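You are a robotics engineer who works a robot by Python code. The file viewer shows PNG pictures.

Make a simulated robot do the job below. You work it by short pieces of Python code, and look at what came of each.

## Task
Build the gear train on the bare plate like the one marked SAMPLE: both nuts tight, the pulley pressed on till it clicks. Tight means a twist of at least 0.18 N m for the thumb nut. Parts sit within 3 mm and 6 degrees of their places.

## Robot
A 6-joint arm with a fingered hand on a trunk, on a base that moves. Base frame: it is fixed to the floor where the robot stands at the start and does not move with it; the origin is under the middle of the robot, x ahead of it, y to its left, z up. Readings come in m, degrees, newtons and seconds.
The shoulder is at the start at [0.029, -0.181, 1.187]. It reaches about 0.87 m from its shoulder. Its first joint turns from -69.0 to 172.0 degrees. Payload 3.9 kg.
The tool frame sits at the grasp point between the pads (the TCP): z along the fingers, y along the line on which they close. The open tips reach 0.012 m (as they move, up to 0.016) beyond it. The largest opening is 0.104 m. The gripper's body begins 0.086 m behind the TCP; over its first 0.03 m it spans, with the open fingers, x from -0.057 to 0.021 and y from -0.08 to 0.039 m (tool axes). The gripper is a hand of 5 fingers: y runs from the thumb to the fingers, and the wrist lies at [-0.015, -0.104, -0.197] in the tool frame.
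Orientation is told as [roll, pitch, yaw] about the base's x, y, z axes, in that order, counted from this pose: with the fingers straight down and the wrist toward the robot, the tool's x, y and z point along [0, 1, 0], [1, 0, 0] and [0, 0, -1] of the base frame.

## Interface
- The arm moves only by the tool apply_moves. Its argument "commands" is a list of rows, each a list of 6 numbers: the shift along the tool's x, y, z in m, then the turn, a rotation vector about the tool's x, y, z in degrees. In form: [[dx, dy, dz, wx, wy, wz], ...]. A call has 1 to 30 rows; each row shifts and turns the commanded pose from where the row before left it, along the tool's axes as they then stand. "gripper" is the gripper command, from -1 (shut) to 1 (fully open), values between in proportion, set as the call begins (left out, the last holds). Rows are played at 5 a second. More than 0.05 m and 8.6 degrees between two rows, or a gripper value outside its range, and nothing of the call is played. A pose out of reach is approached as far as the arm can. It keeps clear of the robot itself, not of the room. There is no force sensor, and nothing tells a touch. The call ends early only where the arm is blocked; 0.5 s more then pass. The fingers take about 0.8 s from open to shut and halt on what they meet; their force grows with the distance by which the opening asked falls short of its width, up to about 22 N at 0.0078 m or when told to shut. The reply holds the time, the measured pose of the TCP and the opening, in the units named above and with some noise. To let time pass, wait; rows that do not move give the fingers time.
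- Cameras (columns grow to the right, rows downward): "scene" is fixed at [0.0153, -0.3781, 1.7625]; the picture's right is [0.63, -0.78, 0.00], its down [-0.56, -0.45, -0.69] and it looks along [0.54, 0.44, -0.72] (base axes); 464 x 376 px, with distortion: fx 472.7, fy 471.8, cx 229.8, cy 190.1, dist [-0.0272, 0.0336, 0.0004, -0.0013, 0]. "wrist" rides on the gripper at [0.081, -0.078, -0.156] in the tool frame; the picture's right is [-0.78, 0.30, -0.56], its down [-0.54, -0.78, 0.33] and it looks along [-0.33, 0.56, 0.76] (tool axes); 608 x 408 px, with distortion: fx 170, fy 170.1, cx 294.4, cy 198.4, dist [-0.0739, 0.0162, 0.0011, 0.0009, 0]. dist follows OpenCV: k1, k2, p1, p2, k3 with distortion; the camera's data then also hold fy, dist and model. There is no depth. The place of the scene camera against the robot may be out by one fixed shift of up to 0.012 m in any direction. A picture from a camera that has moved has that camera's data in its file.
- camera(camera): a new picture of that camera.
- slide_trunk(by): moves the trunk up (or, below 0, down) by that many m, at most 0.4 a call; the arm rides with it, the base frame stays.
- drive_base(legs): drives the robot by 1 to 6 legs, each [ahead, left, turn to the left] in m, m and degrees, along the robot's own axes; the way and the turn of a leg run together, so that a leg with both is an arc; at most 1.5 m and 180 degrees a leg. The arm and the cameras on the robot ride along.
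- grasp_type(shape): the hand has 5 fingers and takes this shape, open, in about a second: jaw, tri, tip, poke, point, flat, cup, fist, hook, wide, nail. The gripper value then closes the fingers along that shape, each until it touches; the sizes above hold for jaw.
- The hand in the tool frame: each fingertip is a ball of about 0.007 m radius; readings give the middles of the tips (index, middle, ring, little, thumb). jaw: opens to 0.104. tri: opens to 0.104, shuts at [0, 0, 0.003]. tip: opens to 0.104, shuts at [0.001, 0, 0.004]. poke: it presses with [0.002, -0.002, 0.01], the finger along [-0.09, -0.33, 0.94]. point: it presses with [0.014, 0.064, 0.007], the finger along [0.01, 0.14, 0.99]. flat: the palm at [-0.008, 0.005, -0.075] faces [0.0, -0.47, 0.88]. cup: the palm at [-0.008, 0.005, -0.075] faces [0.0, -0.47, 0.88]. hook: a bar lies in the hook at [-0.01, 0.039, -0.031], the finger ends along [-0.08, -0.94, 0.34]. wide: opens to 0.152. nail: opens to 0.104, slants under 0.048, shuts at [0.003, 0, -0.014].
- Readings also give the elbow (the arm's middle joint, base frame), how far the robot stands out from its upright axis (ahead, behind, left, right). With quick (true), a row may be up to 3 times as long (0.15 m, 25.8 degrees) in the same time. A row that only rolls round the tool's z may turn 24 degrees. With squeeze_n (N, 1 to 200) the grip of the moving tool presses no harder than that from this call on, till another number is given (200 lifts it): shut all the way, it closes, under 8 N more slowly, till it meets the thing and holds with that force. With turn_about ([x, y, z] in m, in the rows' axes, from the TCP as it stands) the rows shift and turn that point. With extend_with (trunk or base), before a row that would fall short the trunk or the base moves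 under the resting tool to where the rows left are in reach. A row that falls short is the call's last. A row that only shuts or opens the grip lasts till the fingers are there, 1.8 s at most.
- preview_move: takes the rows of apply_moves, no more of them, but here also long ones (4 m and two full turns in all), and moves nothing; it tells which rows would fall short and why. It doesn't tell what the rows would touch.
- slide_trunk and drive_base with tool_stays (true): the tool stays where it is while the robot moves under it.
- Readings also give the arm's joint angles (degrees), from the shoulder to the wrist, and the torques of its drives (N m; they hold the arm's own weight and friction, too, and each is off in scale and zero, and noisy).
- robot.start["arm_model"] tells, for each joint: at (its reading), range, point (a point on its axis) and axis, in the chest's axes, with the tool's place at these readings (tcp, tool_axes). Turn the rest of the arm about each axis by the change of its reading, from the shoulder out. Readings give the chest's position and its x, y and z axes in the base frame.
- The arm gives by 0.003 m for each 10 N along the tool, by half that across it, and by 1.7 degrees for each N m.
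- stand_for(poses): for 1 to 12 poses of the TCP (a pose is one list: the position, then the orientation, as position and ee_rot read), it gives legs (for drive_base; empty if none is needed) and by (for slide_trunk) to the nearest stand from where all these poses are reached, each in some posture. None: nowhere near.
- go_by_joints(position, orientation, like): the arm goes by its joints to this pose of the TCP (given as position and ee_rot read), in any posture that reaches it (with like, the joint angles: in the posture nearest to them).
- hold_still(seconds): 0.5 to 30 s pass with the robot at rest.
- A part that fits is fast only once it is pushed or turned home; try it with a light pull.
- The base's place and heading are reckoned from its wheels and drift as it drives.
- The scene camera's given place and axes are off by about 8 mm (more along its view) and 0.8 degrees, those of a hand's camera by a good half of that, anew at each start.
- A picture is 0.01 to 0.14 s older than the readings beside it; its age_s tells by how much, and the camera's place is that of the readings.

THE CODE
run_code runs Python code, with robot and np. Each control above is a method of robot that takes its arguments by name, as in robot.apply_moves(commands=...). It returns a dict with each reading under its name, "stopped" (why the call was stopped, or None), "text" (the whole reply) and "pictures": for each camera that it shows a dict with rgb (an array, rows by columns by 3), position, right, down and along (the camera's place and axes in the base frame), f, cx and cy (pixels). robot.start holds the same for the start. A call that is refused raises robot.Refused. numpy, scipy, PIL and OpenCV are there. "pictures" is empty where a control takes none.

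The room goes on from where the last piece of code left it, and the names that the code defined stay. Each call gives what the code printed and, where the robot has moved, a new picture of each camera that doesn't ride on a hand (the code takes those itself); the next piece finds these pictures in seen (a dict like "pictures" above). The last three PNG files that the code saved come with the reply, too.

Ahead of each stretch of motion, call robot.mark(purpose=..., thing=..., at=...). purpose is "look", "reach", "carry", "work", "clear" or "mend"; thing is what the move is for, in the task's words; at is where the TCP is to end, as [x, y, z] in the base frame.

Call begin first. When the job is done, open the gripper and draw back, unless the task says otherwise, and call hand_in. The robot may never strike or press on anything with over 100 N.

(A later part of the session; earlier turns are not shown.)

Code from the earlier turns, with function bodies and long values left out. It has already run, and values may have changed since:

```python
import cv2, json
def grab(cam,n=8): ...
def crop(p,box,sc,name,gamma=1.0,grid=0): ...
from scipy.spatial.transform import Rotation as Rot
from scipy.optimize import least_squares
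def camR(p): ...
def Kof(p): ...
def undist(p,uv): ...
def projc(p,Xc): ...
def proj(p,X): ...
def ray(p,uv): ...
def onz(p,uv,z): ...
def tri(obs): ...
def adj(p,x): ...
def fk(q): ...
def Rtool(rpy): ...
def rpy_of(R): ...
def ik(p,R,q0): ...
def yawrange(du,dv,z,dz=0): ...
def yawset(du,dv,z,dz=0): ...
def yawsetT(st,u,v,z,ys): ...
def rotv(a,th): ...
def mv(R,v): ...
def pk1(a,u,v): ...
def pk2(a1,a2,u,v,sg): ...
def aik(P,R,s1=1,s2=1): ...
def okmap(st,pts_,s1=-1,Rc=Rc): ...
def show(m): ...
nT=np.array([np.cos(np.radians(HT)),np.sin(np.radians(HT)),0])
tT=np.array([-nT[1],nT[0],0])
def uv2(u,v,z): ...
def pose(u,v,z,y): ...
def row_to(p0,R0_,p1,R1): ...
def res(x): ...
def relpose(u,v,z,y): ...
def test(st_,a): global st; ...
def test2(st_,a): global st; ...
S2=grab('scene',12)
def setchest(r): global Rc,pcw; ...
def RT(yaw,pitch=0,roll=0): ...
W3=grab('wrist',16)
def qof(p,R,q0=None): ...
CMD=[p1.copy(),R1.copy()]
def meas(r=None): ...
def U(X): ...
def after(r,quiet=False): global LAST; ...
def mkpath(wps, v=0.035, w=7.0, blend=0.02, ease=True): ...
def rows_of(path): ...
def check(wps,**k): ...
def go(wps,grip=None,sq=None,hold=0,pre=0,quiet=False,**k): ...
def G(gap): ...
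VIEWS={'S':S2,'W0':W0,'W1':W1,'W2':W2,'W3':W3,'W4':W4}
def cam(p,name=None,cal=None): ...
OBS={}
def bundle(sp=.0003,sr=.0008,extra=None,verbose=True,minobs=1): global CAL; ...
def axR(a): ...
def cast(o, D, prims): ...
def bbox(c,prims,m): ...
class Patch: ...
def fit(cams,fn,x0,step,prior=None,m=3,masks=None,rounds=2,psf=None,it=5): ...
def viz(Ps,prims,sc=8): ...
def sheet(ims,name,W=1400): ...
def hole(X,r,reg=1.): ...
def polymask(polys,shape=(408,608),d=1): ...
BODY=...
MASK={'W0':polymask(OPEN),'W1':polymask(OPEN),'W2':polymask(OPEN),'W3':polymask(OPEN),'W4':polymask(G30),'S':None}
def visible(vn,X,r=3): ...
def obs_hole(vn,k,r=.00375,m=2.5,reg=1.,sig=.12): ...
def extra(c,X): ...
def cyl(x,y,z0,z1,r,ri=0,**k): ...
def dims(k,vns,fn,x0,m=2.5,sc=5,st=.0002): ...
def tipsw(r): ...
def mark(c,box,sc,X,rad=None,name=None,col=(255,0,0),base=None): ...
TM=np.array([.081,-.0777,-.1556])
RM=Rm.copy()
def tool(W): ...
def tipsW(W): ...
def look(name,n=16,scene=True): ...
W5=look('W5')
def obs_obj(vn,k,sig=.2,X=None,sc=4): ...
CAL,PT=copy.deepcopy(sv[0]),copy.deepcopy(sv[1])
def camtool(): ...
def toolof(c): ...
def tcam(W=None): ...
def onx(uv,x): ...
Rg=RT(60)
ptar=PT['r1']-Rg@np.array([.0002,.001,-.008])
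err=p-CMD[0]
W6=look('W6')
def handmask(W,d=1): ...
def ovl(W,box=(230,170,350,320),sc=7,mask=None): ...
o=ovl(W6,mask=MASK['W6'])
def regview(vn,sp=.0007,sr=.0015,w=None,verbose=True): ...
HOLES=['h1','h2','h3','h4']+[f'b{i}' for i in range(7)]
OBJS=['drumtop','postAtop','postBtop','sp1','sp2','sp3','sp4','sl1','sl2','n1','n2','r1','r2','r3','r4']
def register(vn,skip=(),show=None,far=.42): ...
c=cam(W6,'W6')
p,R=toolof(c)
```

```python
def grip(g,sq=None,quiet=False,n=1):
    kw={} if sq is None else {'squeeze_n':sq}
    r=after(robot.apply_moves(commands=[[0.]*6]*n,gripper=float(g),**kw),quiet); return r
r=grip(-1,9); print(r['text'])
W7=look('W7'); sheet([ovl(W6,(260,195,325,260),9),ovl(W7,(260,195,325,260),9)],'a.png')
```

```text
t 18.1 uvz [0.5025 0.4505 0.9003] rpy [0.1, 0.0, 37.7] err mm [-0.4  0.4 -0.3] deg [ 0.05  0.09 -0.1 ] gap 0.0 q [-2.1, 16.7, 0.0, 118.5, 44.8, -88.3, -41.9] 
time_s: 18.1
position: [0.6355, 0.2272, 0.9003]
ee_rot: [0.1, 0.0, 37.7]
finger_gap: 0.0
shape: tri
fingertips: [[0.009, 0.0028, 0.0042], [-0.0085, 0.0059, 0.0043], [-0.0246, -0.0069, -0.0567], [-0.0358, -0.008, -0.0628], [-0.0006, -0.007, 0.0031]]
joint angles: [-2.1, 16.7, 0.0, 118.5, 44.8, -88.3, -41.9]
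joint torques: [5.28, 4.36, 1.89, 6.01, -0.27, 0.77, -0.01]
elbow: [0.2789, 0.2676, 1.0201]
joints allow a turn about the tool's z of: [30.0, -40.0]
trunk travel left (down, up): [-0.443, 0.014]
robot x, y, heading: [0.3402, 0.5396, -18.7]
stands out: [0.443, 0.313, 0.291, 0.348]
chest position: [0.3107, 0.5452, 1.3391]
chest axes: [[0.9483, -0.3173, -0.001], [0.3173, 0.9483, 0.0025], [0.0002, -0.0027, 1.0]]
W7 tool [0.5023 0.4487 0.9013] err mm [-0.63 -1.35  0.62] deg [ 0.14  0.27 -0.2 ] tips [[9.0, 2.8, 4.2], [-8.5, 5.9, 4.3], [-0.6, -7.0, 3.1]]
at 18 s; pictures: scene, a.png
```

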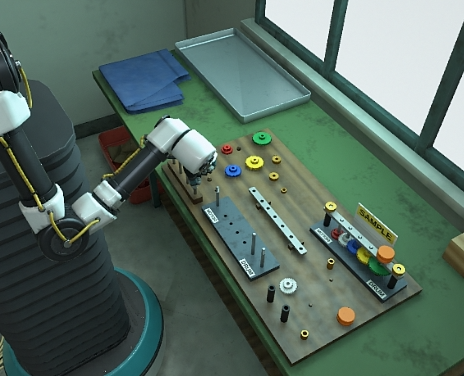

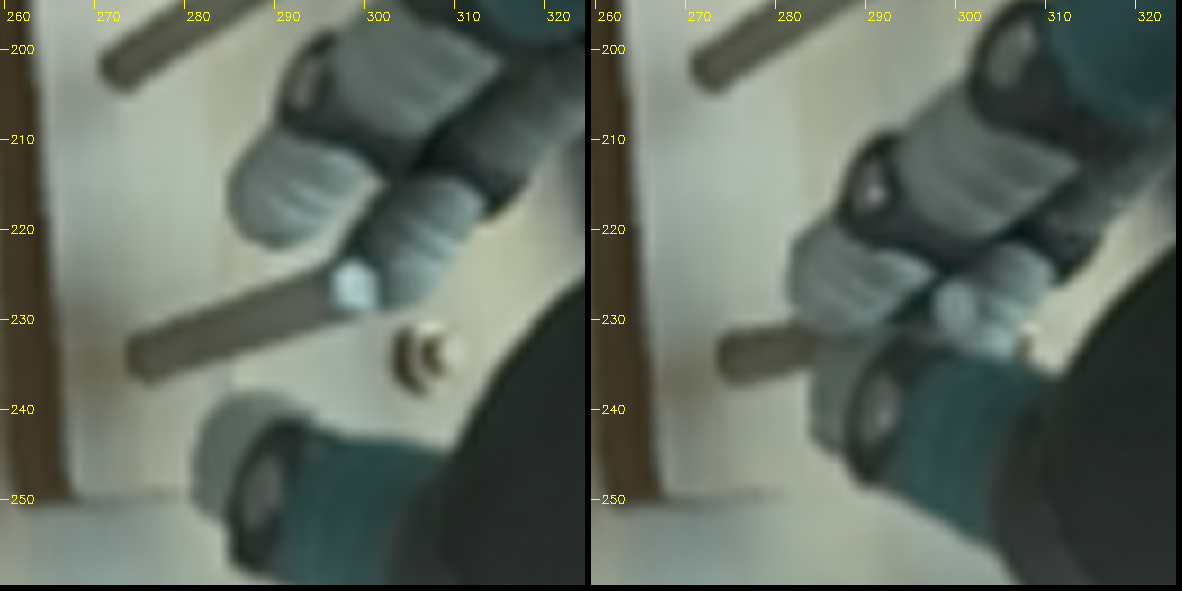

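```python
def ontool(uv,z):
    c=tcam(); return onz(c,uv,z)[0]
a=OBS[('W6','r1')][0]; print(a,ontool(a,-.0097)*1e3,ontool((299.5,227.8),-.0097)*1e3)
d=W7['rgb']-W6['rgb']
A=crop(W7,(268,212,318,250),20,None,.55,5); B=crop(W6,(268,212,318,250),20,None,.55,5)
T7=W7['tips']; mark(tcam(),(268,212,318,250),20,T7[[0,1,4]],.007,base=A); mark(tcam(),(268,212,318,250),20,W6['tips'][[0,1,4]],.007,base=B)
sheet([A,B],'a.png')
sheet([crop(W6['S'],(180,155,220,205),14,None,.7,10),crop(W7['S'],(180,155,220,205),14,None,.7,10)],'b.png')
```

```text
[299.6065 225.9775] [ 0.11    2.2982 -9.7   ] [-0.4486  0.3893 -9.7   ]
at 18 s; pictures: a.png, b.png
```

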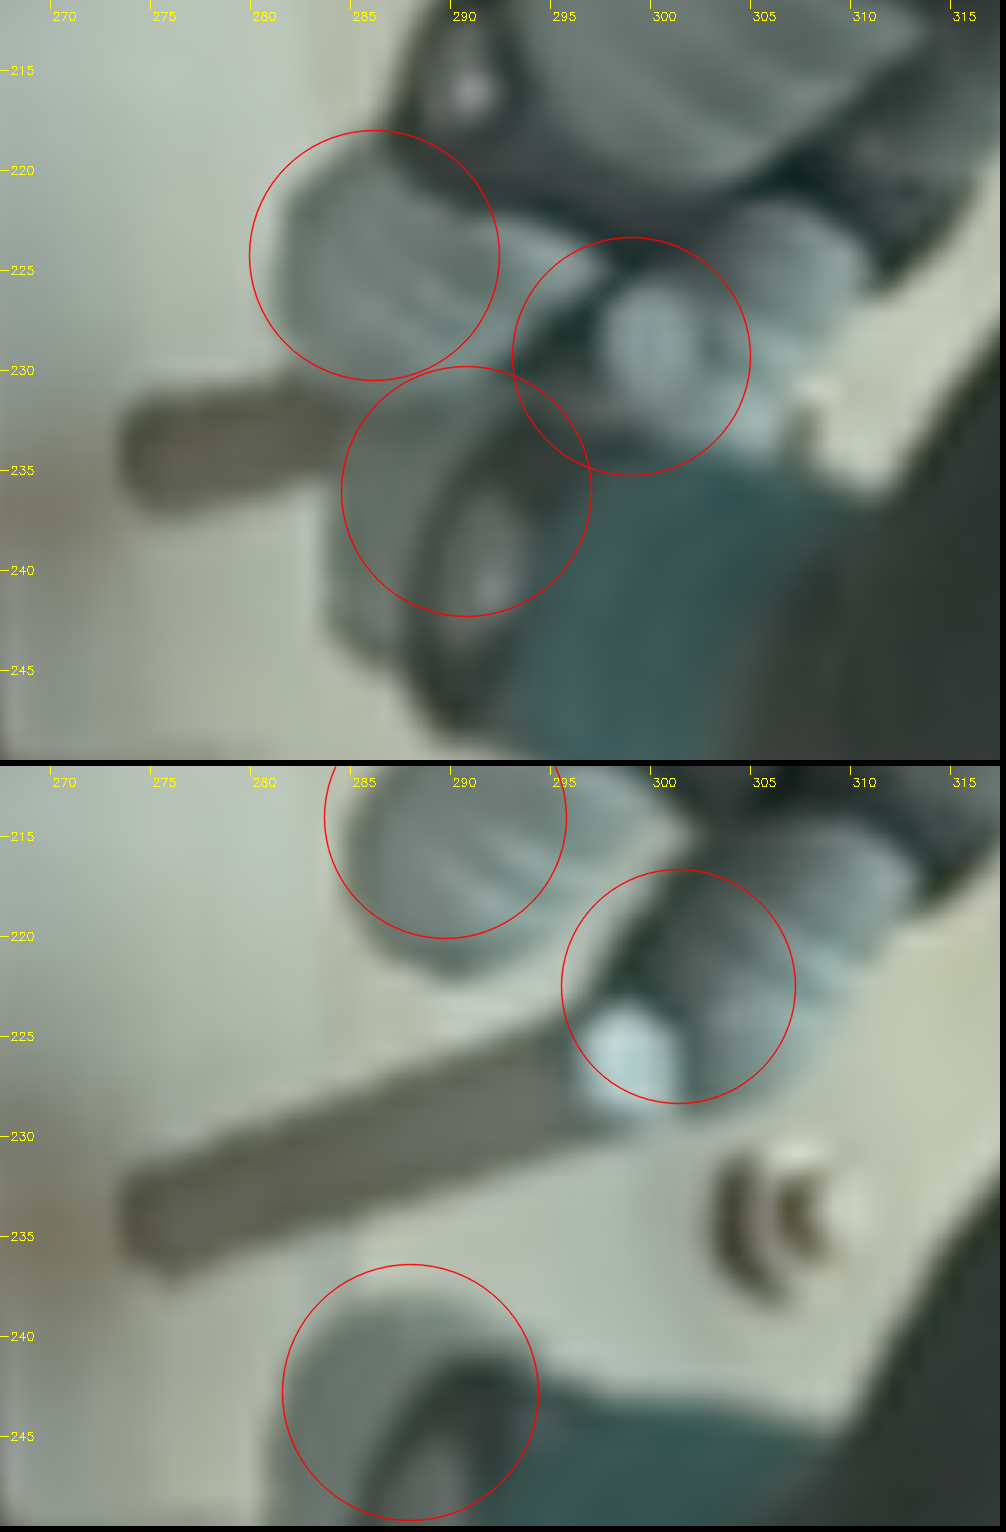

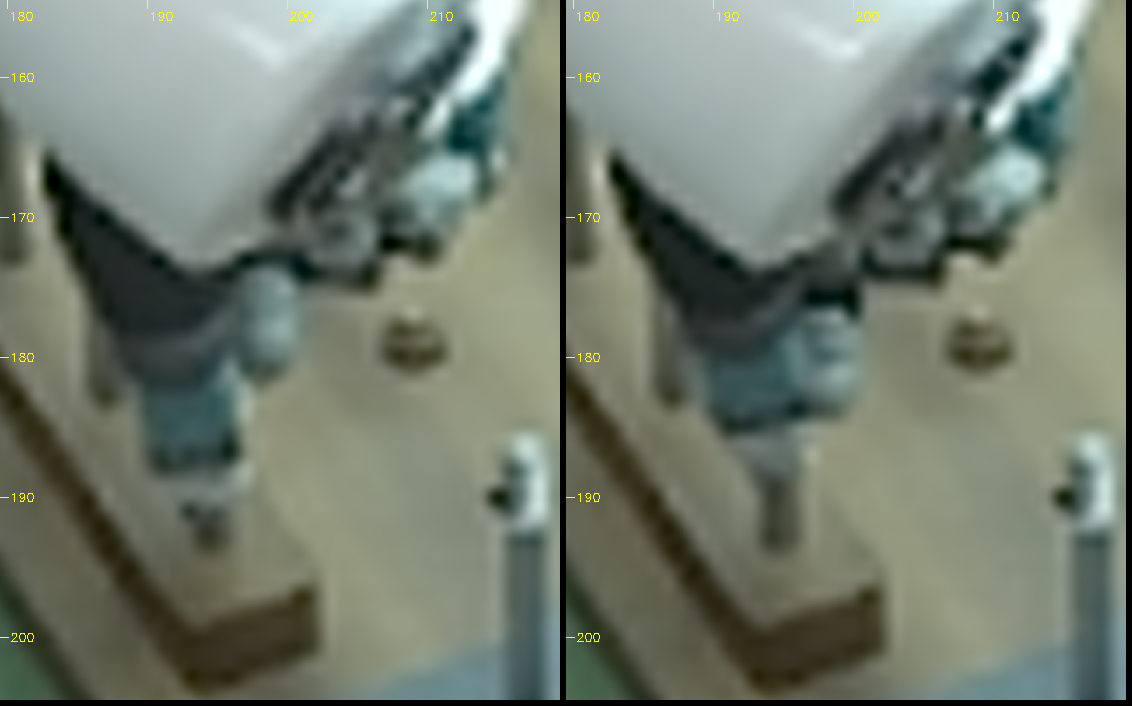

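```python
def tr(p,du=0,dv=0,dz=0): return np.array(p)+du*nT+dv*tT+[0,0,dz]
p0=CMD[0]+Rg@np.array([.0012,.0015,0]); Rp=RT(25); H=PT['h4']
hov=np.array([H[0],H[1],.925])
robot.mark(purpose='carry',thing='first shaft',at=[H[0],H[1],.9])
wp=[(tr(p0,dz=.003),Rg,.004),(tr(p0,dz=.022),Rg,.01),(tr(p0,dz=.04),Rg,.02),(uv2(.506,.385,.945),RT(48)),(uv2(.526,.29,.94),RT(30)),(hov,Rp,.02)]
r=go(wp); W8=look('W8'); MASK['W8']=handmask(W8)
sheet([ovl(W8,(225,170,335,290),8,MASK['W8']),crop(W8['S'],(215,185,275,260),8,None,.7,10)],'a.png')
```

```text
t 21.0 uvz [0.5355 0.2553 0.9245] rpy [0.1, -0.2, 2.8] err mm [ 0.3 -0.1 -0.5] deg [ 0.18 -0.14  0.  ] gap 0.0 q [-14.8, 56.8, 0.0, 111.5, 56.6, -50.4, -4.5] 
W8 tool [0.5348 0.2551 0.9236] err mm [-0.47 -0.31 -1.43] deg [ 0.13 -0.14 -0.02] tips [[8.5, -0.2, 3.4], [-8.7, 5.2, 4.4], [0.4, -3.5, 1.5]]
at 21 s; pictures: scene, a.png
```

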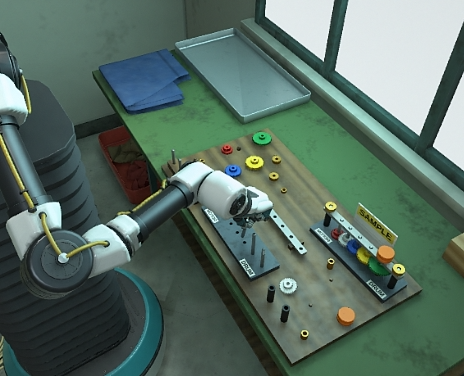

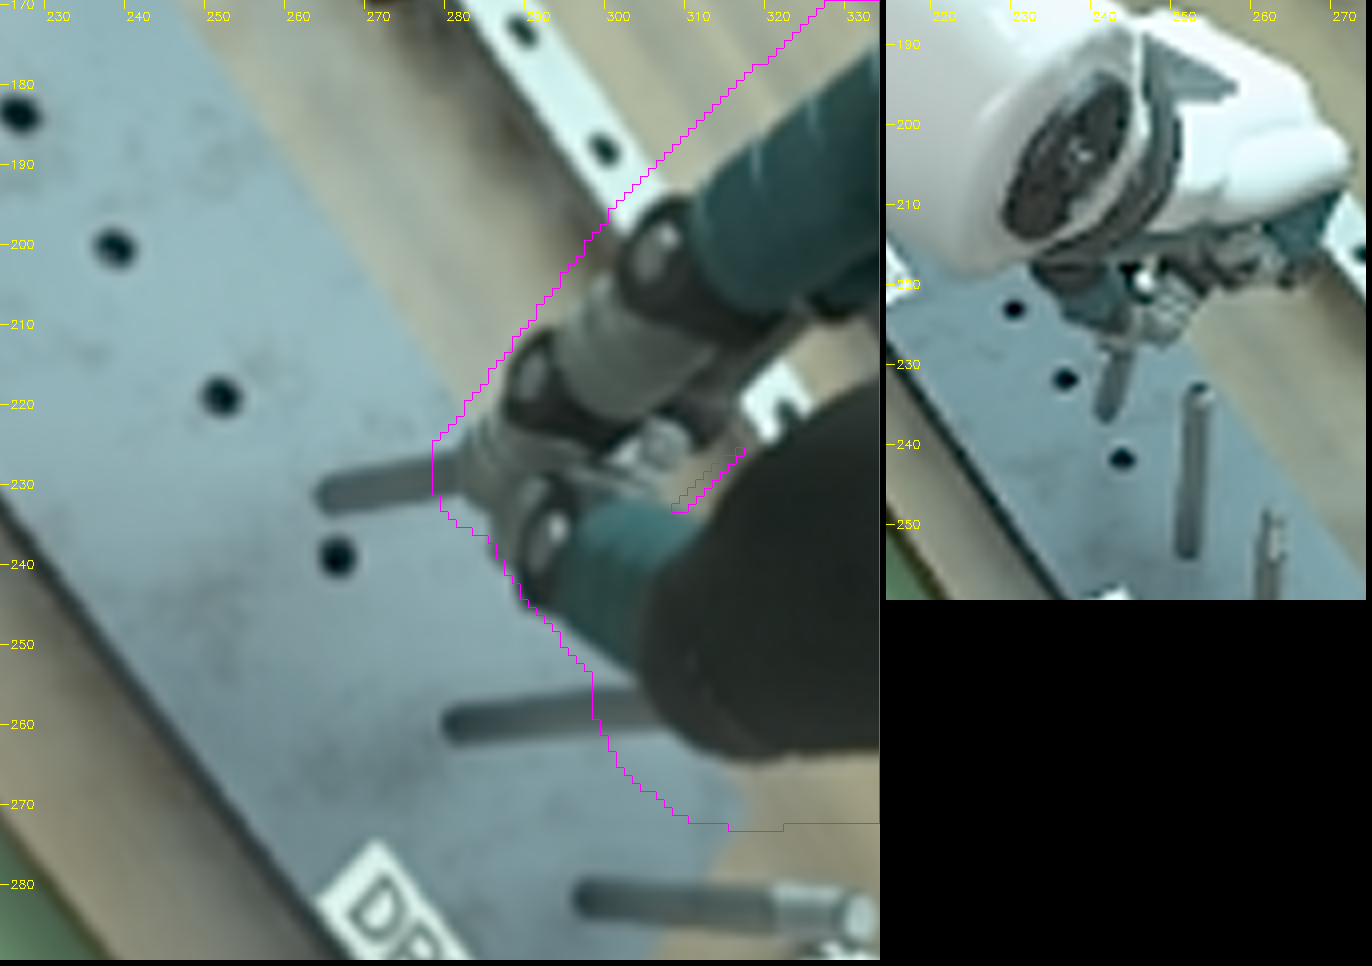

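```python
MASK['W8']=polymask([BODY,[(281,228),(287,213),(303,195),(342,168),(336,200),(320,262),(302,258),(285,240)]])
c8=register('W8',skip=['r1','drumtop']); p,R=toolof(c8); cs=cam(W8['S'])
ms=polymask([[(215,185),(275,185),(275,222),(252,228),(240,227),(215,225)]],(376,464),0)
def rod(x,L=.066,r=.0035): # bottom point x[:3], tilt x[3:5]
    return [dict(c=np.array(x[:3]),a=(x[3]*20,x[4]*20,1),z0=0,z1=L,r=r)]
Xb,e=tri([(c8,np.array([266,231.3])),(cs,np.array([241.6,235.3]))]); print(U(Xb),e)
Xt,e=tri([(c8,np.array([307,225])),(cs,np.array([246,218.7]))]); print(U(Xt),e,np.linalg.norm(Xt-Xb))
a=(Xt-Xb)/(Xt-Xb)[2]; x,s_,Ps,rms=fit([c8,cs],rod,[*Xb,a[0]/20,a[1]/20],.0002,masks=[MASK['W8'],ms]); a=np.array([x[3]*20,x[4]*20,1]); a/=np.linalg.norm(a)
print(U(x[:3]),U(a),s_*1e3,rms,'tool',R.T@(x[:3]-p)*1e3,R.T@a,'at balls',R.T@(x[:3]+a*(p[2]-.004-x[2])/a[2]-p)*1e3)
sheet(viz(Ps,rod(x),7),'a.png'); mark(c8,(275,205,325,250),20,p+W8['tips'][[0,1,4]]@R.T,.007,'b.png')
```

```text
W8 n 18 rms 0.25 [('sp2', [0.4, 1.0])] true tool [0.5353 0.2559 0.9242] vs cam [0.5 0.8 0.7] vs reading [-0.3  0.6 -0.3] vs cmd [ 0.   0.5 -0.8]
[0.5345 0.2666 0.8691] [array([-0.0893,  0.0794]), array([ 0.0488, -0.044 ])]
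[0.5372 0.2546 0.9431] [array([-0.818 ,  1.0322]), array([ 0.333 , -0.4902])] 0.07510906271640799
[0.5357 0.2661 0.866 ] [ 0.0407 -0.1342  0.9901] [0.1418 0.1243 0.3606 0.3108 0.3602] [3.2149 5.571 ] tool [ 8.8966  4.5125 58.2442] [-0.1366 -0.0165 -0.9905] at balls [1.4177 3.6098 4.0147]
at 21 s; pictures: a.png, b.png
```

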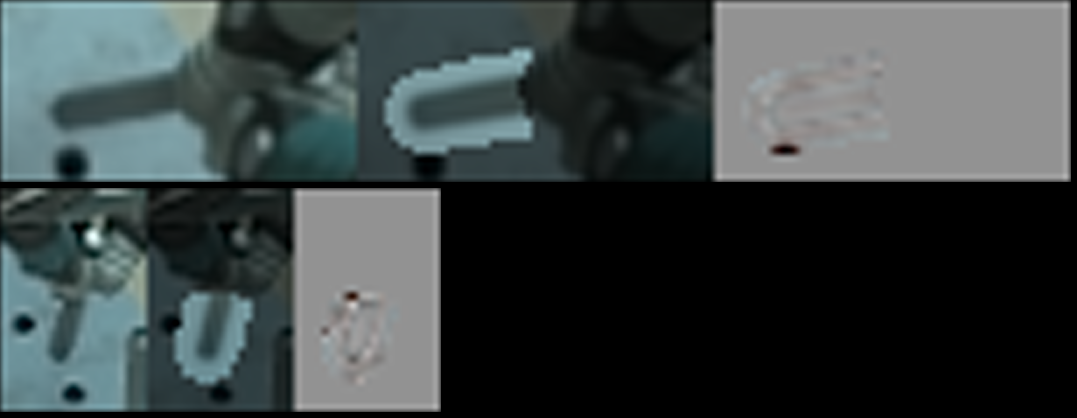

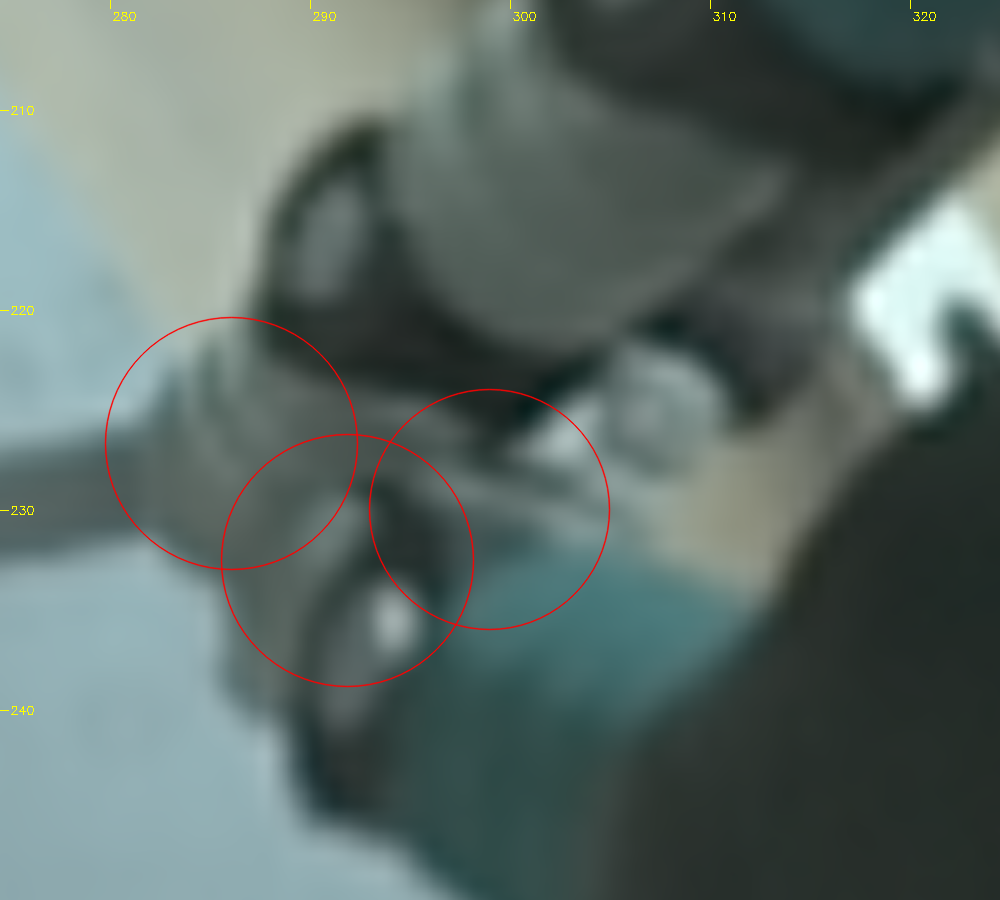

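```python
def rodfit(c,cs,x0,top=None,L=None,masks=None,ztop=None):
    # image fit of the lower end, then fuse with the top's pixel
    x,s_,Ps,rms=fit([c]+([cs] if cs is not None else []),rod,x0,.0002,masks=masks); return x,s_,Ps
for L in(.064,.068,.072,.076):
    top=x[:3]+a*L; print(L,proj(c8,top),proj(cs,top))
for zt in(-.008,-.010,-.012,-.016):
    T_=onz(c8,(307,225),p[2]-zt)[0]; d=T_-x[:3]; print(zt,np.linalg.norm(d),U(d/np.linalg.norm(d)),proj(cs,T_))
# sample: height of its shaft tops
for uv3,uvs in[((273.5,205.3),(341,219)),((285.5,210.3),(349.3,227)),((297.5,215.5),(359,235.8)),((309.7,220),(370,246.3))]:
    X,e=tri([(cam(W3,'W3'),np.array(uv3)),(cam(S2),np.array(uvs))]); print(U(X),X[2]-PT['h1'][2])
crop(W8['S'],(232,208,262,245),24,'a.png',.6,5)
```

```text
0.064 [[297.4122 225.8855]] [[245.8837 221.0452]]
0.068 [[299.9287 225.4299]] [[246.1285 220.0648]]
0.072 [[302.5262 224.9588]] [[246.3748 219.0787]]
0.076 [[305.2081 224.4714]] [[246.6225 218.0868]]
-0.008 0.06888041274439634 [ 0.1724 -0.2152  0.9612] [[250.8318 220.5633]]
-0.01 0.07042383613262704 [ 0.1458 -0.2016  0.9686] [[250.1223 220.079 ]]
-0.012 0.07203104614557157 [ 0.1203 -0.1883  0.9747] [[249.4107 219.5932]]
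-0.016 0.0754203544634147 [ 0.0723 -0.1632  0.9839] [[247.9809 218.6172]]
[0.7445 0.1657 0.9124] 0.057460846171972335
[0.7463 0.1374 0.9125] 0.05748973630838561
[0.7487 0.1061 0.9125] 0.05748726477866839
[0.7517 0.0713 0.9127] 0.057665032959324014
at 21 s; pictures: a.png
```

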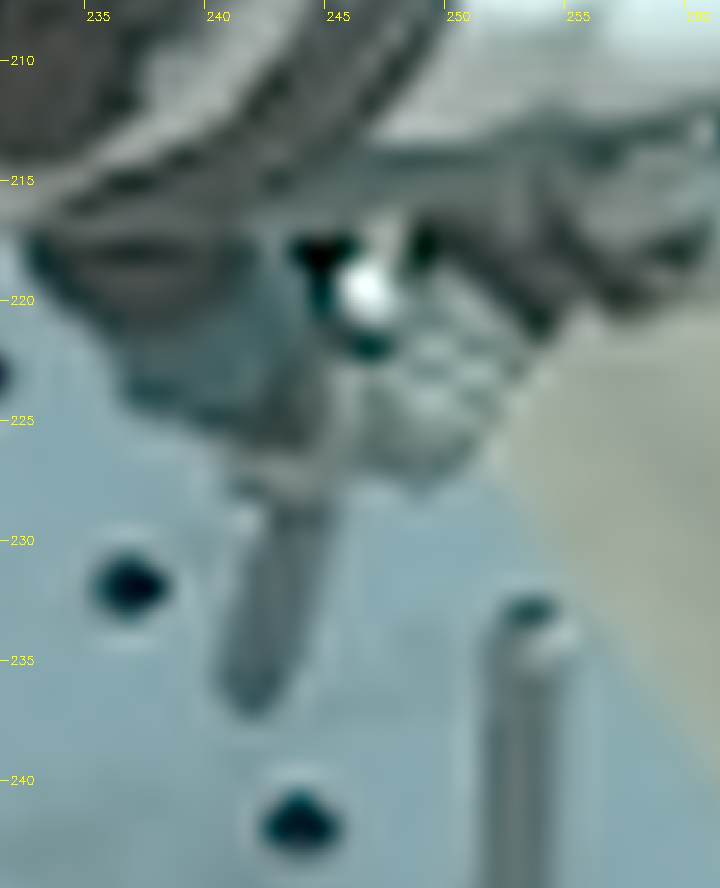

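```python
ZP=PT['h1'][2]; print(ZP)
def align(Xpart,apart,Xgoal,agoal=(0,0,1)):
    # new commanded pose that takes the part's point and axis to the goal
    Rr=axR(agoal)@axR(apart).T; return np.array(Xgoal)+Rr@(CMD[0]-np.array(Xpart)),Rr@CMD[1]
pn,Rn=align(x[:3],a,tr(PT['h4'],dz=.003)); print(U(pn),rpy_of(Rn),qof(pn,Rn))
r=go([(pn,Rn,.006)],w=3); W9=look('W9'); MASK['W9']=MASK['W8']
c9=register('W9',skip=['r1','drumtop','h4','sp2'])
sheet([ovl(W9,(245,200,315,265),10),crop(W9['S'],(225,210,265,255),14,None,.7,10)],'a.png')
```

```text
0.8549891510005797
[0.5324 0.2528 0.9178] [-7.9791  1.1368  2.7207] (array([-15.,  51.,   0., 113.,  43., -54.,  -4.]), 31.0, 0.0001)
t 22.5 uvz [0.5319 0.2536 0.9173] rpy [-7.7, 1.1, 2.8] err mm [-0.4  0.8 -0.5] deg [0.27 0.08 0.07] gap 0.0 q [-15.4, 51.0, 0.0, 114.1, 42.6, -54.2, -3.5] 
W9 tool [0.5317 0.2536 0.9179] err mm [-0.61  0.83  0.05] deg [ 0.02  0.14 -0.03] tips [[8.5, -0.2, 3.4], [-8.7, 5.2, 4.4], [0.4, -3.5, 1.5]]
W9 n 15 rms 0.21 [('r2', [0.5, -0.2])] true tool [0.5323 0.2539 0.9178] vs cam [ 0.6  0.2 -0.1] vs reading [0.4 0.3 0.5] vs cmd [-0.   1.1 -0. ]
at 22 s; pictures: scene, a.png
```

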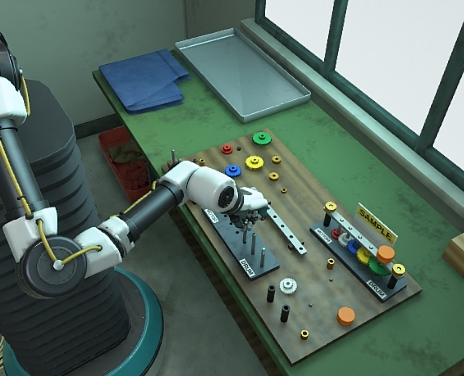

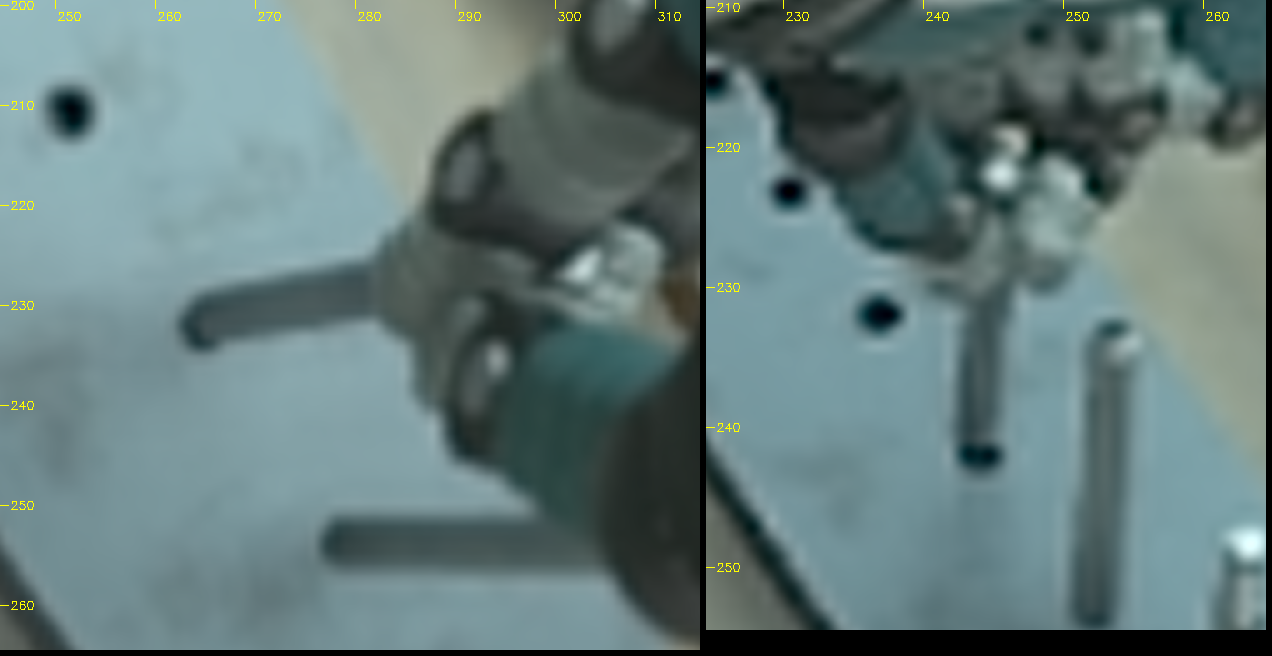

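```python
def carry(c0,c1,X,a):
    Rr=camR(c1)@camR(c0).T; return c1['position']+Rr@(X-c0['position']),Rr@a
X9,a9=carry(c8,c9,x[:3],a); print('pred off mm',U(X9-PT['h4'])*1e3,U(a9))
def rodh(hk): return lambda y:rod(y,.07)+[dict(c=PT[hk],z0=0,z1=0,r=.004,reg=3.)]
ms=polymask([[(215,185),(275,185),(275,225),(252,231),(240,231),(215,228)]],(376,464),0)
y,s_,Ps,rms=fit([c9,cam(W9['S'])],rodh('h4'),[*X9,a9[0]/20,a9[1]/20],.0002,masks=[MASK['W9'],ms],prior=[.002,.002,.001,.001,.001]); print('fit off mm',U(y[:3]-PT['h4'])*1e3,U(np.r_[y[3:]*20,1]),s_*1e3,rms)
sheet(viz(Ps,rodh('h4')(y),9),'a.png')
```

```text
pred off mm [-0.4051  0.6938  3.7939] [0.0055 0.     1.    ]
fit off mm [-0.3581  1.1053  4.2408] [ 0.0148 -0.0092  1.    ] [0.1593 0.1853 0.7199 0.3617 0.3938] [3.5002 5.1423]
at 22 s; pictures: a.png
```

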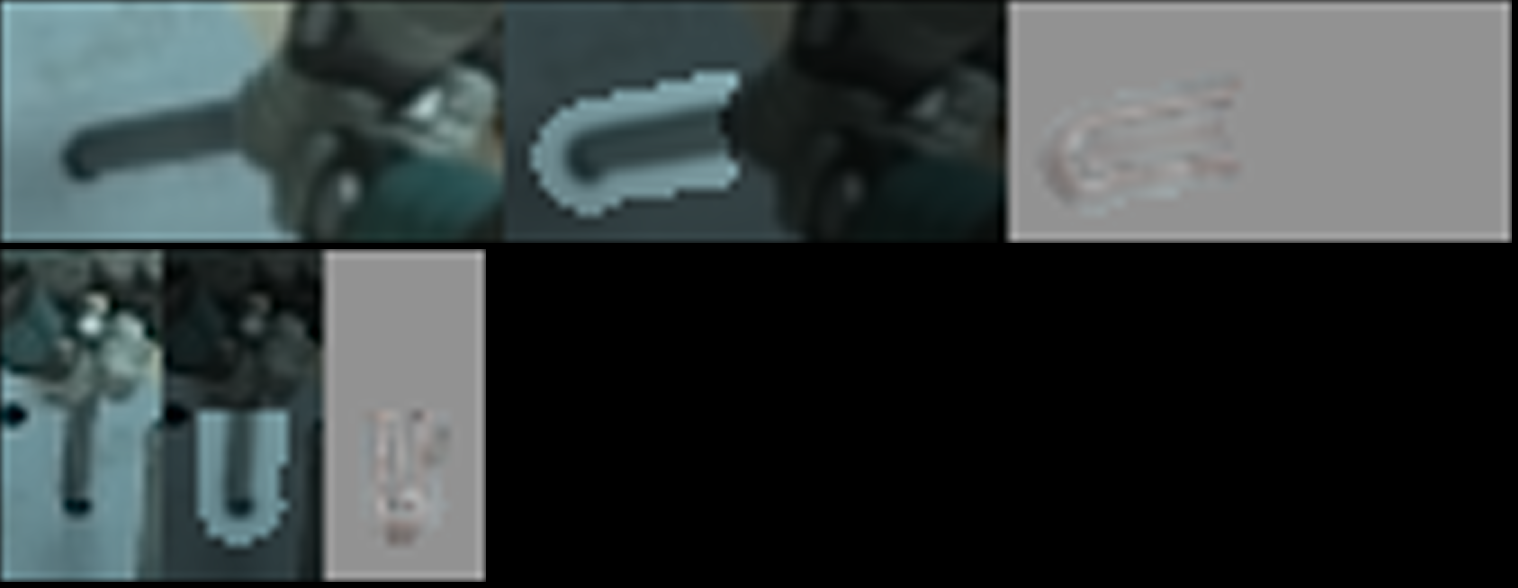

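```python
pa=tr(CMD[0],.0004,-.0009,-.001)
r=go([(pa,CMD[1],.0015),(tr(pa,dz=-.008),CMD[1],.003)]); W10=look('W10'); MASK['W10']=MASK['W8']
c10=register('W10',skip=['r1','drumtop','h4','sp2']); X10,a10=carry(c9,c10,(y[:3]+X9)/2,a9); print('pred off mm',U(X10-PT['h4'])*1e3,U(a10))
sheet([ovl(W10,(245,200,315,265),10),crop(W10['S'],(225,210,265,255),14,None,.7,10)],'a.png'); print(W9['tq'],W10['tq'])
```

```text
t 23.7 uvz [0.5328 0.253  0.9088] rpy [-7.7, 1.1, 2.8] err mm [ 0.1  1.1 -0. ] deg [0.27 0.08 0.07] gap 0.0 q [-14.6, 49.1, 0.0, 112.6, 42.3, -54.4, -5.5] 
W10 tool [0.533  0.2517 0.908 ] err mm [ 0.28 -0.13 -0.78] deg [ 0.23  0.19 -0.07] tips [[8.5, -0.2, 3.4], [-8.7, 5.2, 4.4], [0.4, -3.5, 1.5]]
W10 n 14 rms 0.17 [] true tool [0.5335 0.2527 0.9091] vs cam [0.4 0.9 1.1] vs reading [ 0.7 -0.3  0.3] vs cmd [0.7 0.8 0.3]
pred off mm [ 0.8698 -0.1991 -4.6156] [ 0.004  -0.0016  1.    ]
[4.43, 10.38, 1.79, 4.13, -1.22, 0.91, 0.0] [4.74, 9.89, 1.65, 4.58, -1.35, 0.78, -0.03]
at 24 s; pictures: scene, a.png
```

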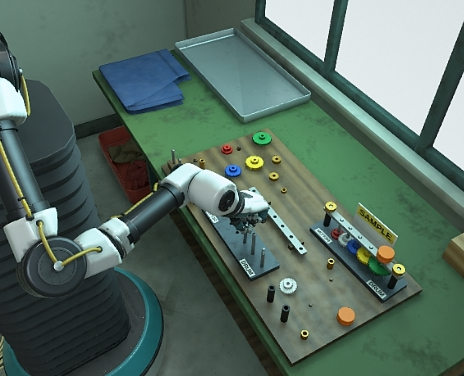

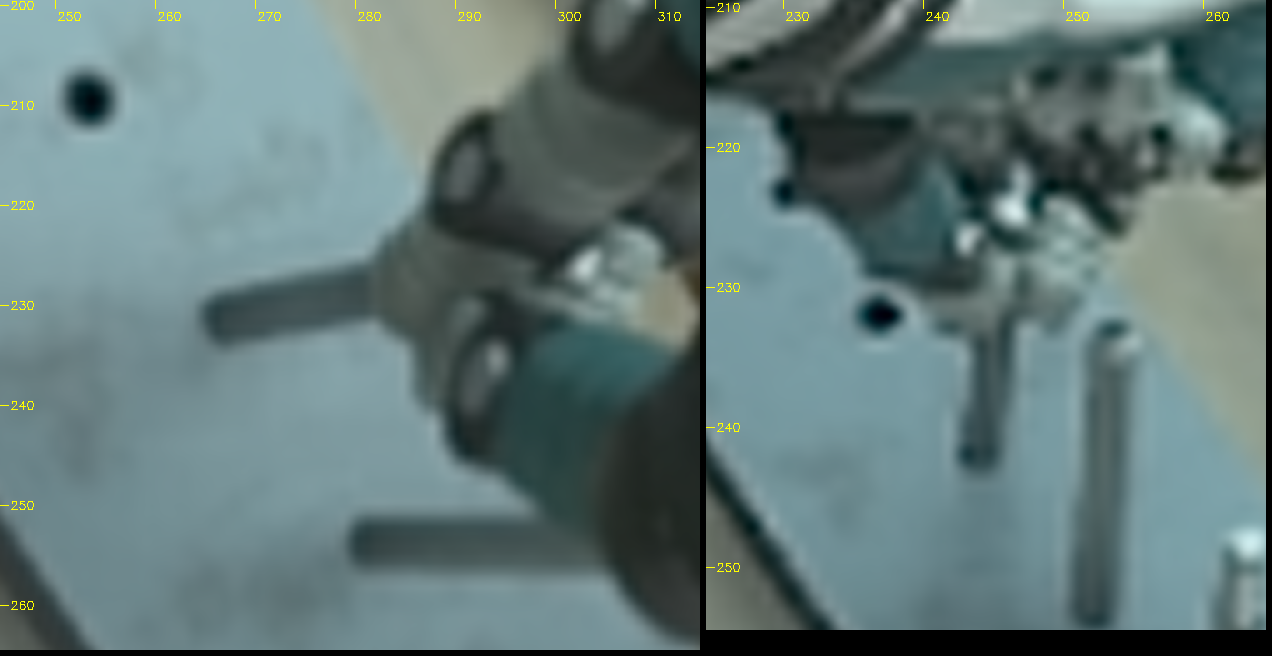

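```python
r=go([(tr(CMD[0],-.0006,0,-.009),CMD[1],.004)]); W11=look('W11'); MASK['W11']=MASK['W8']
c11=register('W11',skip=['r1','drumtop','h4','sp2']); X11,a11=carry(c10,c11,X10,a10); print('pred off mm',U(X11-PT['h4'])*1e3,U(a11))
sheet([ovl(W10,(260,205,315,250),12),ovl(W11,(260,205,315,250),12),crop(W11['S'],(225,210,265,255),14,None,.7,10)],'a.png'); print(W11['tq'])
```

```text
t 25.0 uvz [0.5328 0.2523 0.9017] rpy [-7.8, 1.1, 2.6] err mm [0.6 0.4 1.9] deg [ 0.18  0.04 -0.12] gap 0.0 q [-14.4, 47.7, 0.0, 111.6, 41.8, -54.1, -6.8] 
W11 tool [0.5321 0.2521 0.9011] err mm [-0.03  0.22  1.32] deg [ 0.09  0.06 -0.13] tips [[8.5, -0.2, 3.4], [-9.4, 3.2, 3.4], [-1.1, -1.0, 1.1]]
W11 n 13 rms 0.2 [('postBtop', [-0.8, -0.2])] true tool [0.5328 0.2527 0.9013] vs cam [0.7 0.6 0.1] vs reading [ 0.1  0.4 -0.4] vs cmd [0.7 0.8 1.4]
pred off mm [  0.3487  -0.284  -12.51  ] [0.0018 0.0009 1.    ]
[3.96, 9.43, 1.85, 4.38, -1.05, 0.77, -0.01]
at 25 s; pictures: scene, a.png
```

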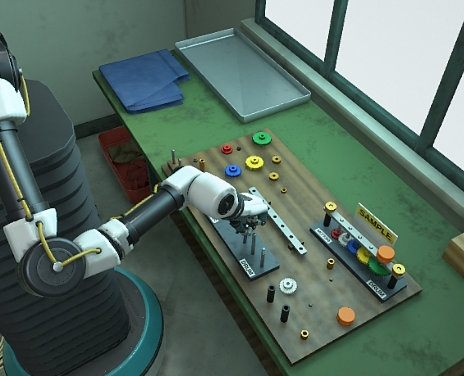

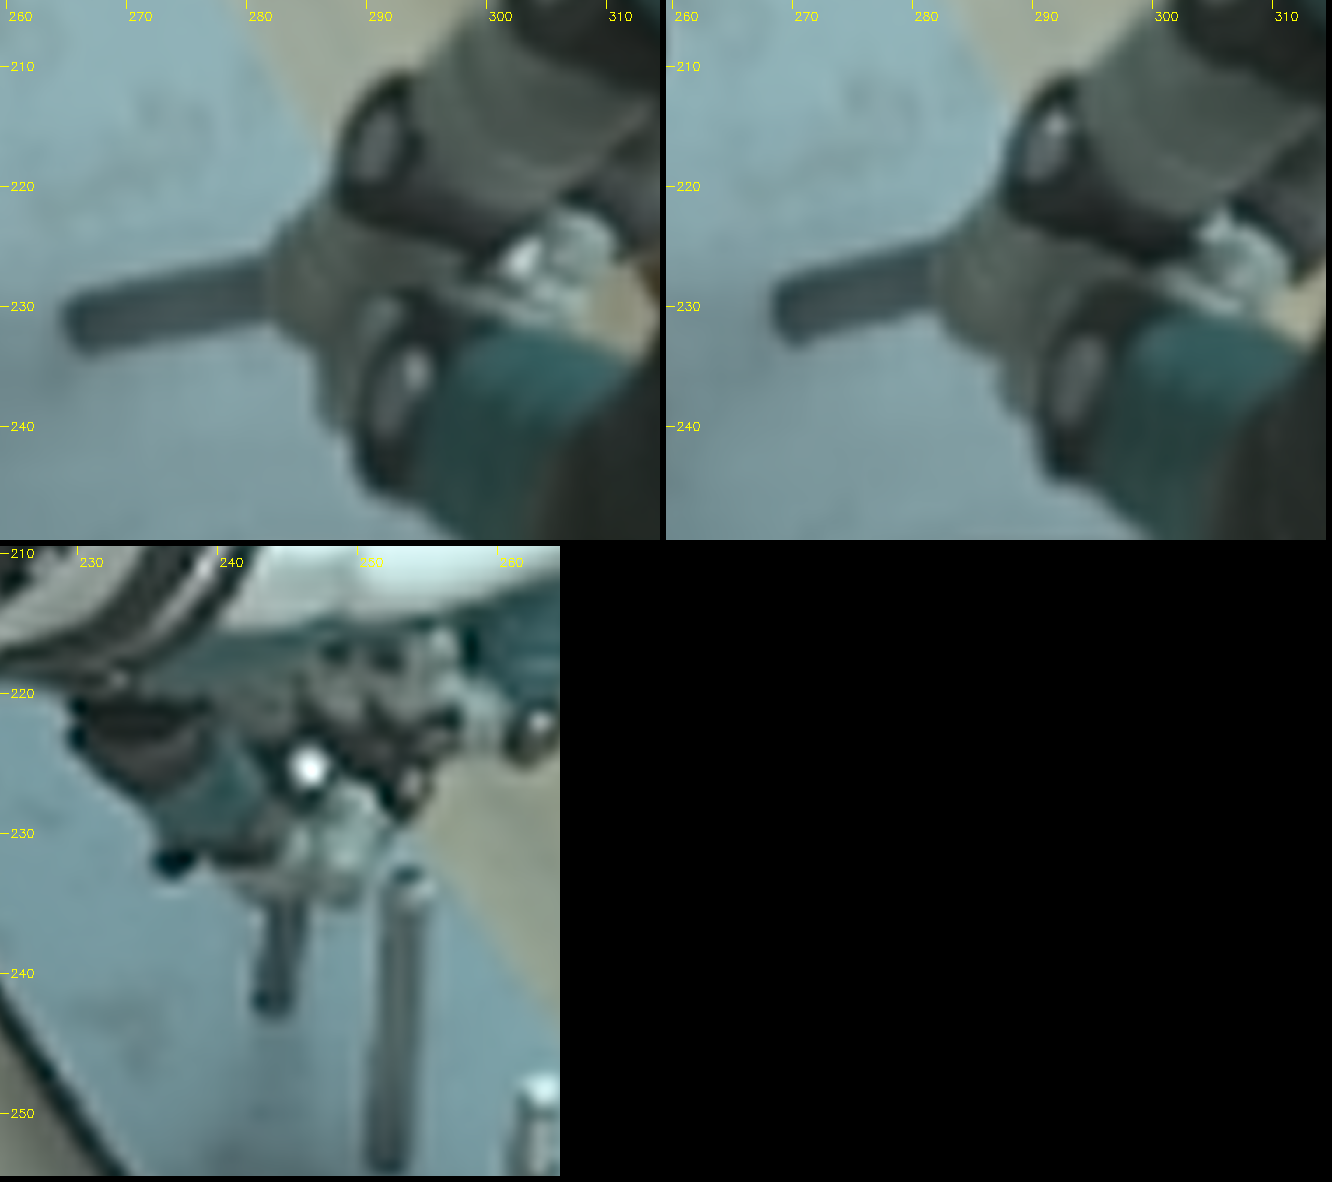

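```python
print(proj(cam(S2),tr(PT['h4'],dz=.0575)))
robot.mark(purpose='clear',thing='first shaft',at=tr(CMD[0],dz=.05).tolist())
r=grip(G(.022))
r=go([(tr(CMD[0],dz=.028),CMD[1],.015),(uv2(.525,.30,.96),RT(35))])
robot.mark(purpose='reach',thing='second shaft',at=tr(PT['r2'],dz=-.006).tolist())
r=after(robot.grasp_type(shape='tip')); print(r['fingertips'])
W12=look('W12')
r=go([(uv2(.506,.44,.955),RT(55)),(tr(PT['r2'],dz=.022),RT(60))],grip=G(.02)); print(r['fingertips'])
W13=look('W13')
sheet([ovl(W12,(215,165,345,320),5),ovl(W13,(245,165,345,280),7)],'a.png')
```

```text
[[244.9407 226.8343]]
t 26.4 uvz [0.5329 0.2529 0.9012] rpy [-7.8, 1.2, 2.7] err mm [0.7 1.  1.4] deg [ 0.14  0.13 -0.02] gap 0.0241 q [-14.3, 47.5, 0.0, 111.6, 41.6, -54.3, -6.9] 
t 28.5 uvz [0.525  0.2992 0.9607] rpy [0.1, -0.3, 12.6] err mm [-0.  -0.8  0.7] deg [ 0.25 -0.19 -0.2 ] gap 0.0238 q [-14.9, 60.8, 0.0, 119.7, 61.4, -53.5, -6.8] 
t 29.4 uvz [0.5249 0.2992 0.9608] rpy [0.0, -0.3, 12.6] err mm [-0.1 -0.8  0.8] deg [ 0.17 -0.25 -0.2 ] gap 0.0955 q [-15.0, 60.9, 0.0, 119.7, 61.4, -53.5, -6.8] 
[[0.0009, 0.0578, 0.0019], [-0.0088, -0.0053, -0.044], [-0.0252, -0.0065, -0.0556], [-0.0367, -0.0076, -0.0616], [0.0003, -0.0596, 0.0023]]
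W12 tool [0.5241 0.2993 0.9592] err mm [-0.92 -0.71 -0.79] deg [ 0.03 -0.27 -0.19] tips [[0.9, 57.8, 1.9], [-8.8, -5.3, -44.0], [0.3, -59.6, 2.3]]
t 42.0 uvz [0.505  0.4944 0.9325] rpy [-0.1, -0.2, 37.9] err mm [ 2.2 -0.7  1. ] deg [ 0.12 -0.19  0.1 ] gap 0.0203 q [1.7, 5.1, 0.0, 122.3, 35.3, -98.1, -42.3] 
[[0.0011, 0.0166, 0.0042], [-0.009, -0.0045, -0.0465], [-0.0252, -0.0065, -0.0556], [-0.0364, -0.0089, -0.0622], [-0.0002, -0.0179, 0.0034]]
W13 tool [0.504  0.4957 0.9321] err mm [1.1  0.67 0.59] deg [ 0.11 -0.13  0.15] tips [[1.1, 16.6, 4.2], [-9.0, -4.5, -46.5], [-0.2, -17.9, 3.4]]
at 42 s; pictures: scene, a.png
```

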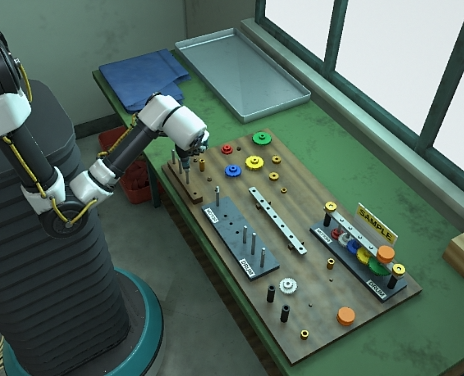

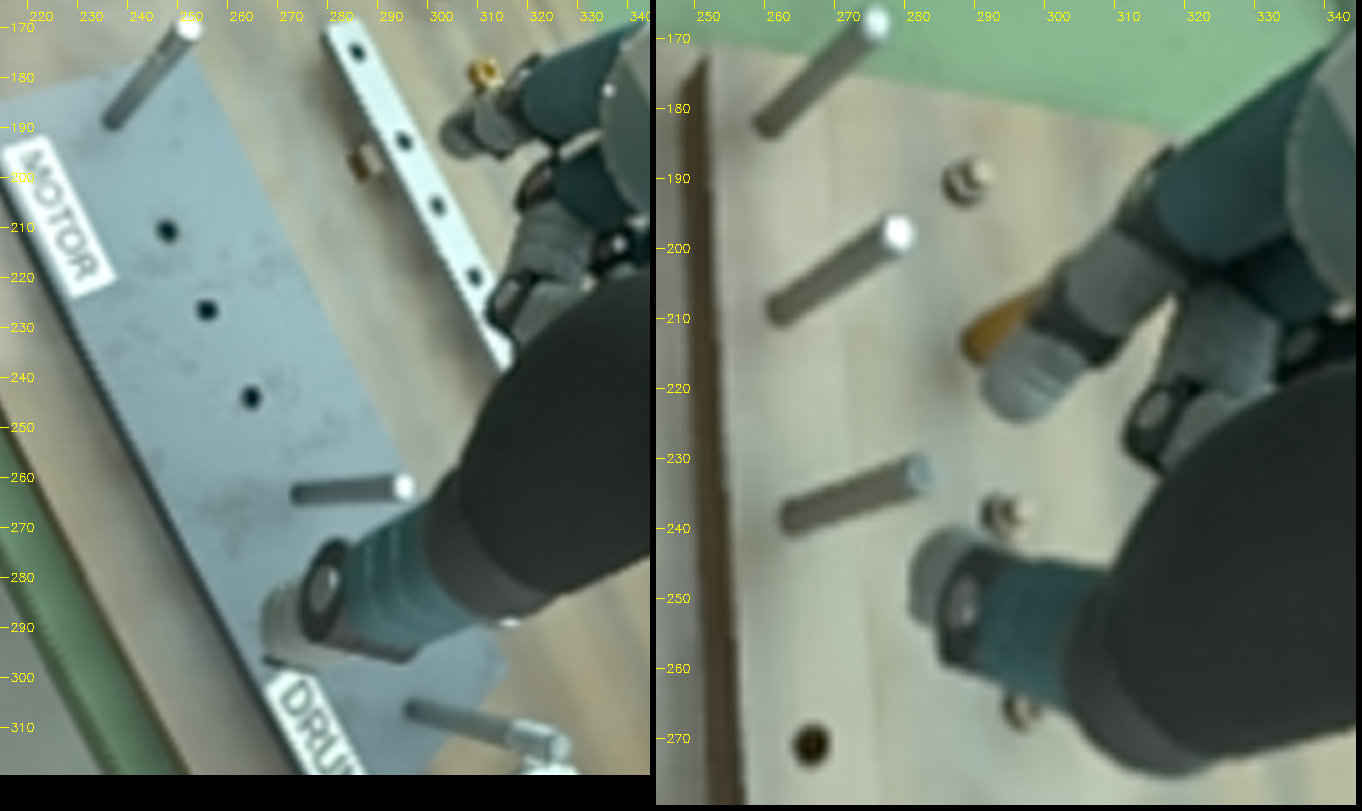

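```python
def handmask(W,d=1):
    c=tcam(W); T=W['tips']; polys=[BODY]; th=np.linspace(0,2*np.pi,14)
    def circ(X,r): X=np.array(X); u=proj(c,X)[0]; return u+np.c_[np.cos(th),np.sin(th)]*r/np.linalg.norm(X-c['position'])*170
    def hull(*a): polys.append(cv2.convexHull(np.concatenate(a).astype(np.float32))[:,0].round())
    for i in(0,1):
        t=T[i]
        if t[2]<-.03: polys.append([(310,224),(318,202),(314,200),(322,192),(340,190),(340,235),(316,236)]); continue
        mid=np.array([t[0]*.6+(.004 if i==0 else -.004),t[1]*.62+.022,-.03]); kn=np.array([mid[0],.04,-.07])
        hull(circ(t+[-.001,-.002,0],.0065),circ(mid,.009)); hull(circ(mid,.009),circ(kn,.011))
    t=T[4]; ip=np.array([t[0],t[1]*.85-.012,-.016]); mc=np.array([0,t[1]*.5-.03,-.05])
    hull(circ(t+[0,-.001,.001],.007),circ(ip,.008)); hull(circ(ip,.008),circ(mc,.011)); hull(circ(mc,.013),circ(mc*[1,.6,1.7],.018))
    return polymask(polys,d=d)
OBJS.remove('r1'); MASK['W12']=handmask(W12); MASK['W13']=handmask(W13)
c12=register('W12',skip=['h4','postBtop','sp1']); c13=register('W13',skip=['sp4'])
HOLES.remove('h4')
def standing(c,cs,hk,h=.0575,mask=None,ms=None):
    fn=lambda y:[dict(c=PT[hk]+[y[0],y[1],0],a=(y[2]*20,y[3]*20,1),z0=0,z1=y[4],r=.0035)]
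    cs_=[c]+([cs] if cs is not None else []); y,s_,Ps,rms=fit(cs_,fn,[0,0,0,0,h],.0002,masks=[mask,ms],prior=[.0005,.0005,.003,.003,.005],rounds=3,m=2); top=PT[hk]+[y[0],y[1],0]+np.array([y[2]*20,y[3]*20,1])*y[4]
    print(hk,'foot mm',(U(np.r_[y[:2],0])*1e3).round(1)[:2],'top mm',(U(top-PT[hk])*1e3).round(1),'rms',rms.round(1)); return top,viz(Ps,fn(y),5)
top4,ims=standing(c12,cam(W13['S']),'h4',mask=MASK['W12'])
sd=bundle(sp=.0007,sr=.0015,extra=extra,verbose=False); print(CAL['m']*1e3)
c13=cam(W13,'W13'); p,R=toolof(c13); print(U(PT['r2']),U(PT['h1']),R.T@(PT['r2']-p)*1e3,'true-cmd',U(p-CMD[0])*1e3)
sheet(ims+[ovl(W13,(245,165,345,280),5,MASK['W13'])],'a.png')
```

```text
W12 n 13 rms 0.13 [] true tool [0.5247 0.2996 0.9596] vs cam [0.6 0.3 0.4] vs reading [-0.2  0.4 -1.2] vs cmd [-0.3 -0.4 -0.4]
W13 n 12 rms 0.15 [] true tool [0.5043 0.4941 0.9317] vs cam [ 0.3 -1.7 -0.4] vs reading [-0.7 -0.3 -0.8] vs cmd [ 1.4 -1.   0.1]
h4 foot mm [-0.5  0.3] top mm [-0.1  0.1 59.5] rms [4.7 6.4]
[-0.4555 -1.5125  1.7655 -3.7877  3.0599 -3.9783]
[0.503  0.4969 0.91  ] [0.5362 0.3513 0.8555] [ 2.1387  1.1681 21.7572] true-cmd [ 1.345  -0.2434  0.2638]
at 42 s; pictures: a.png
```

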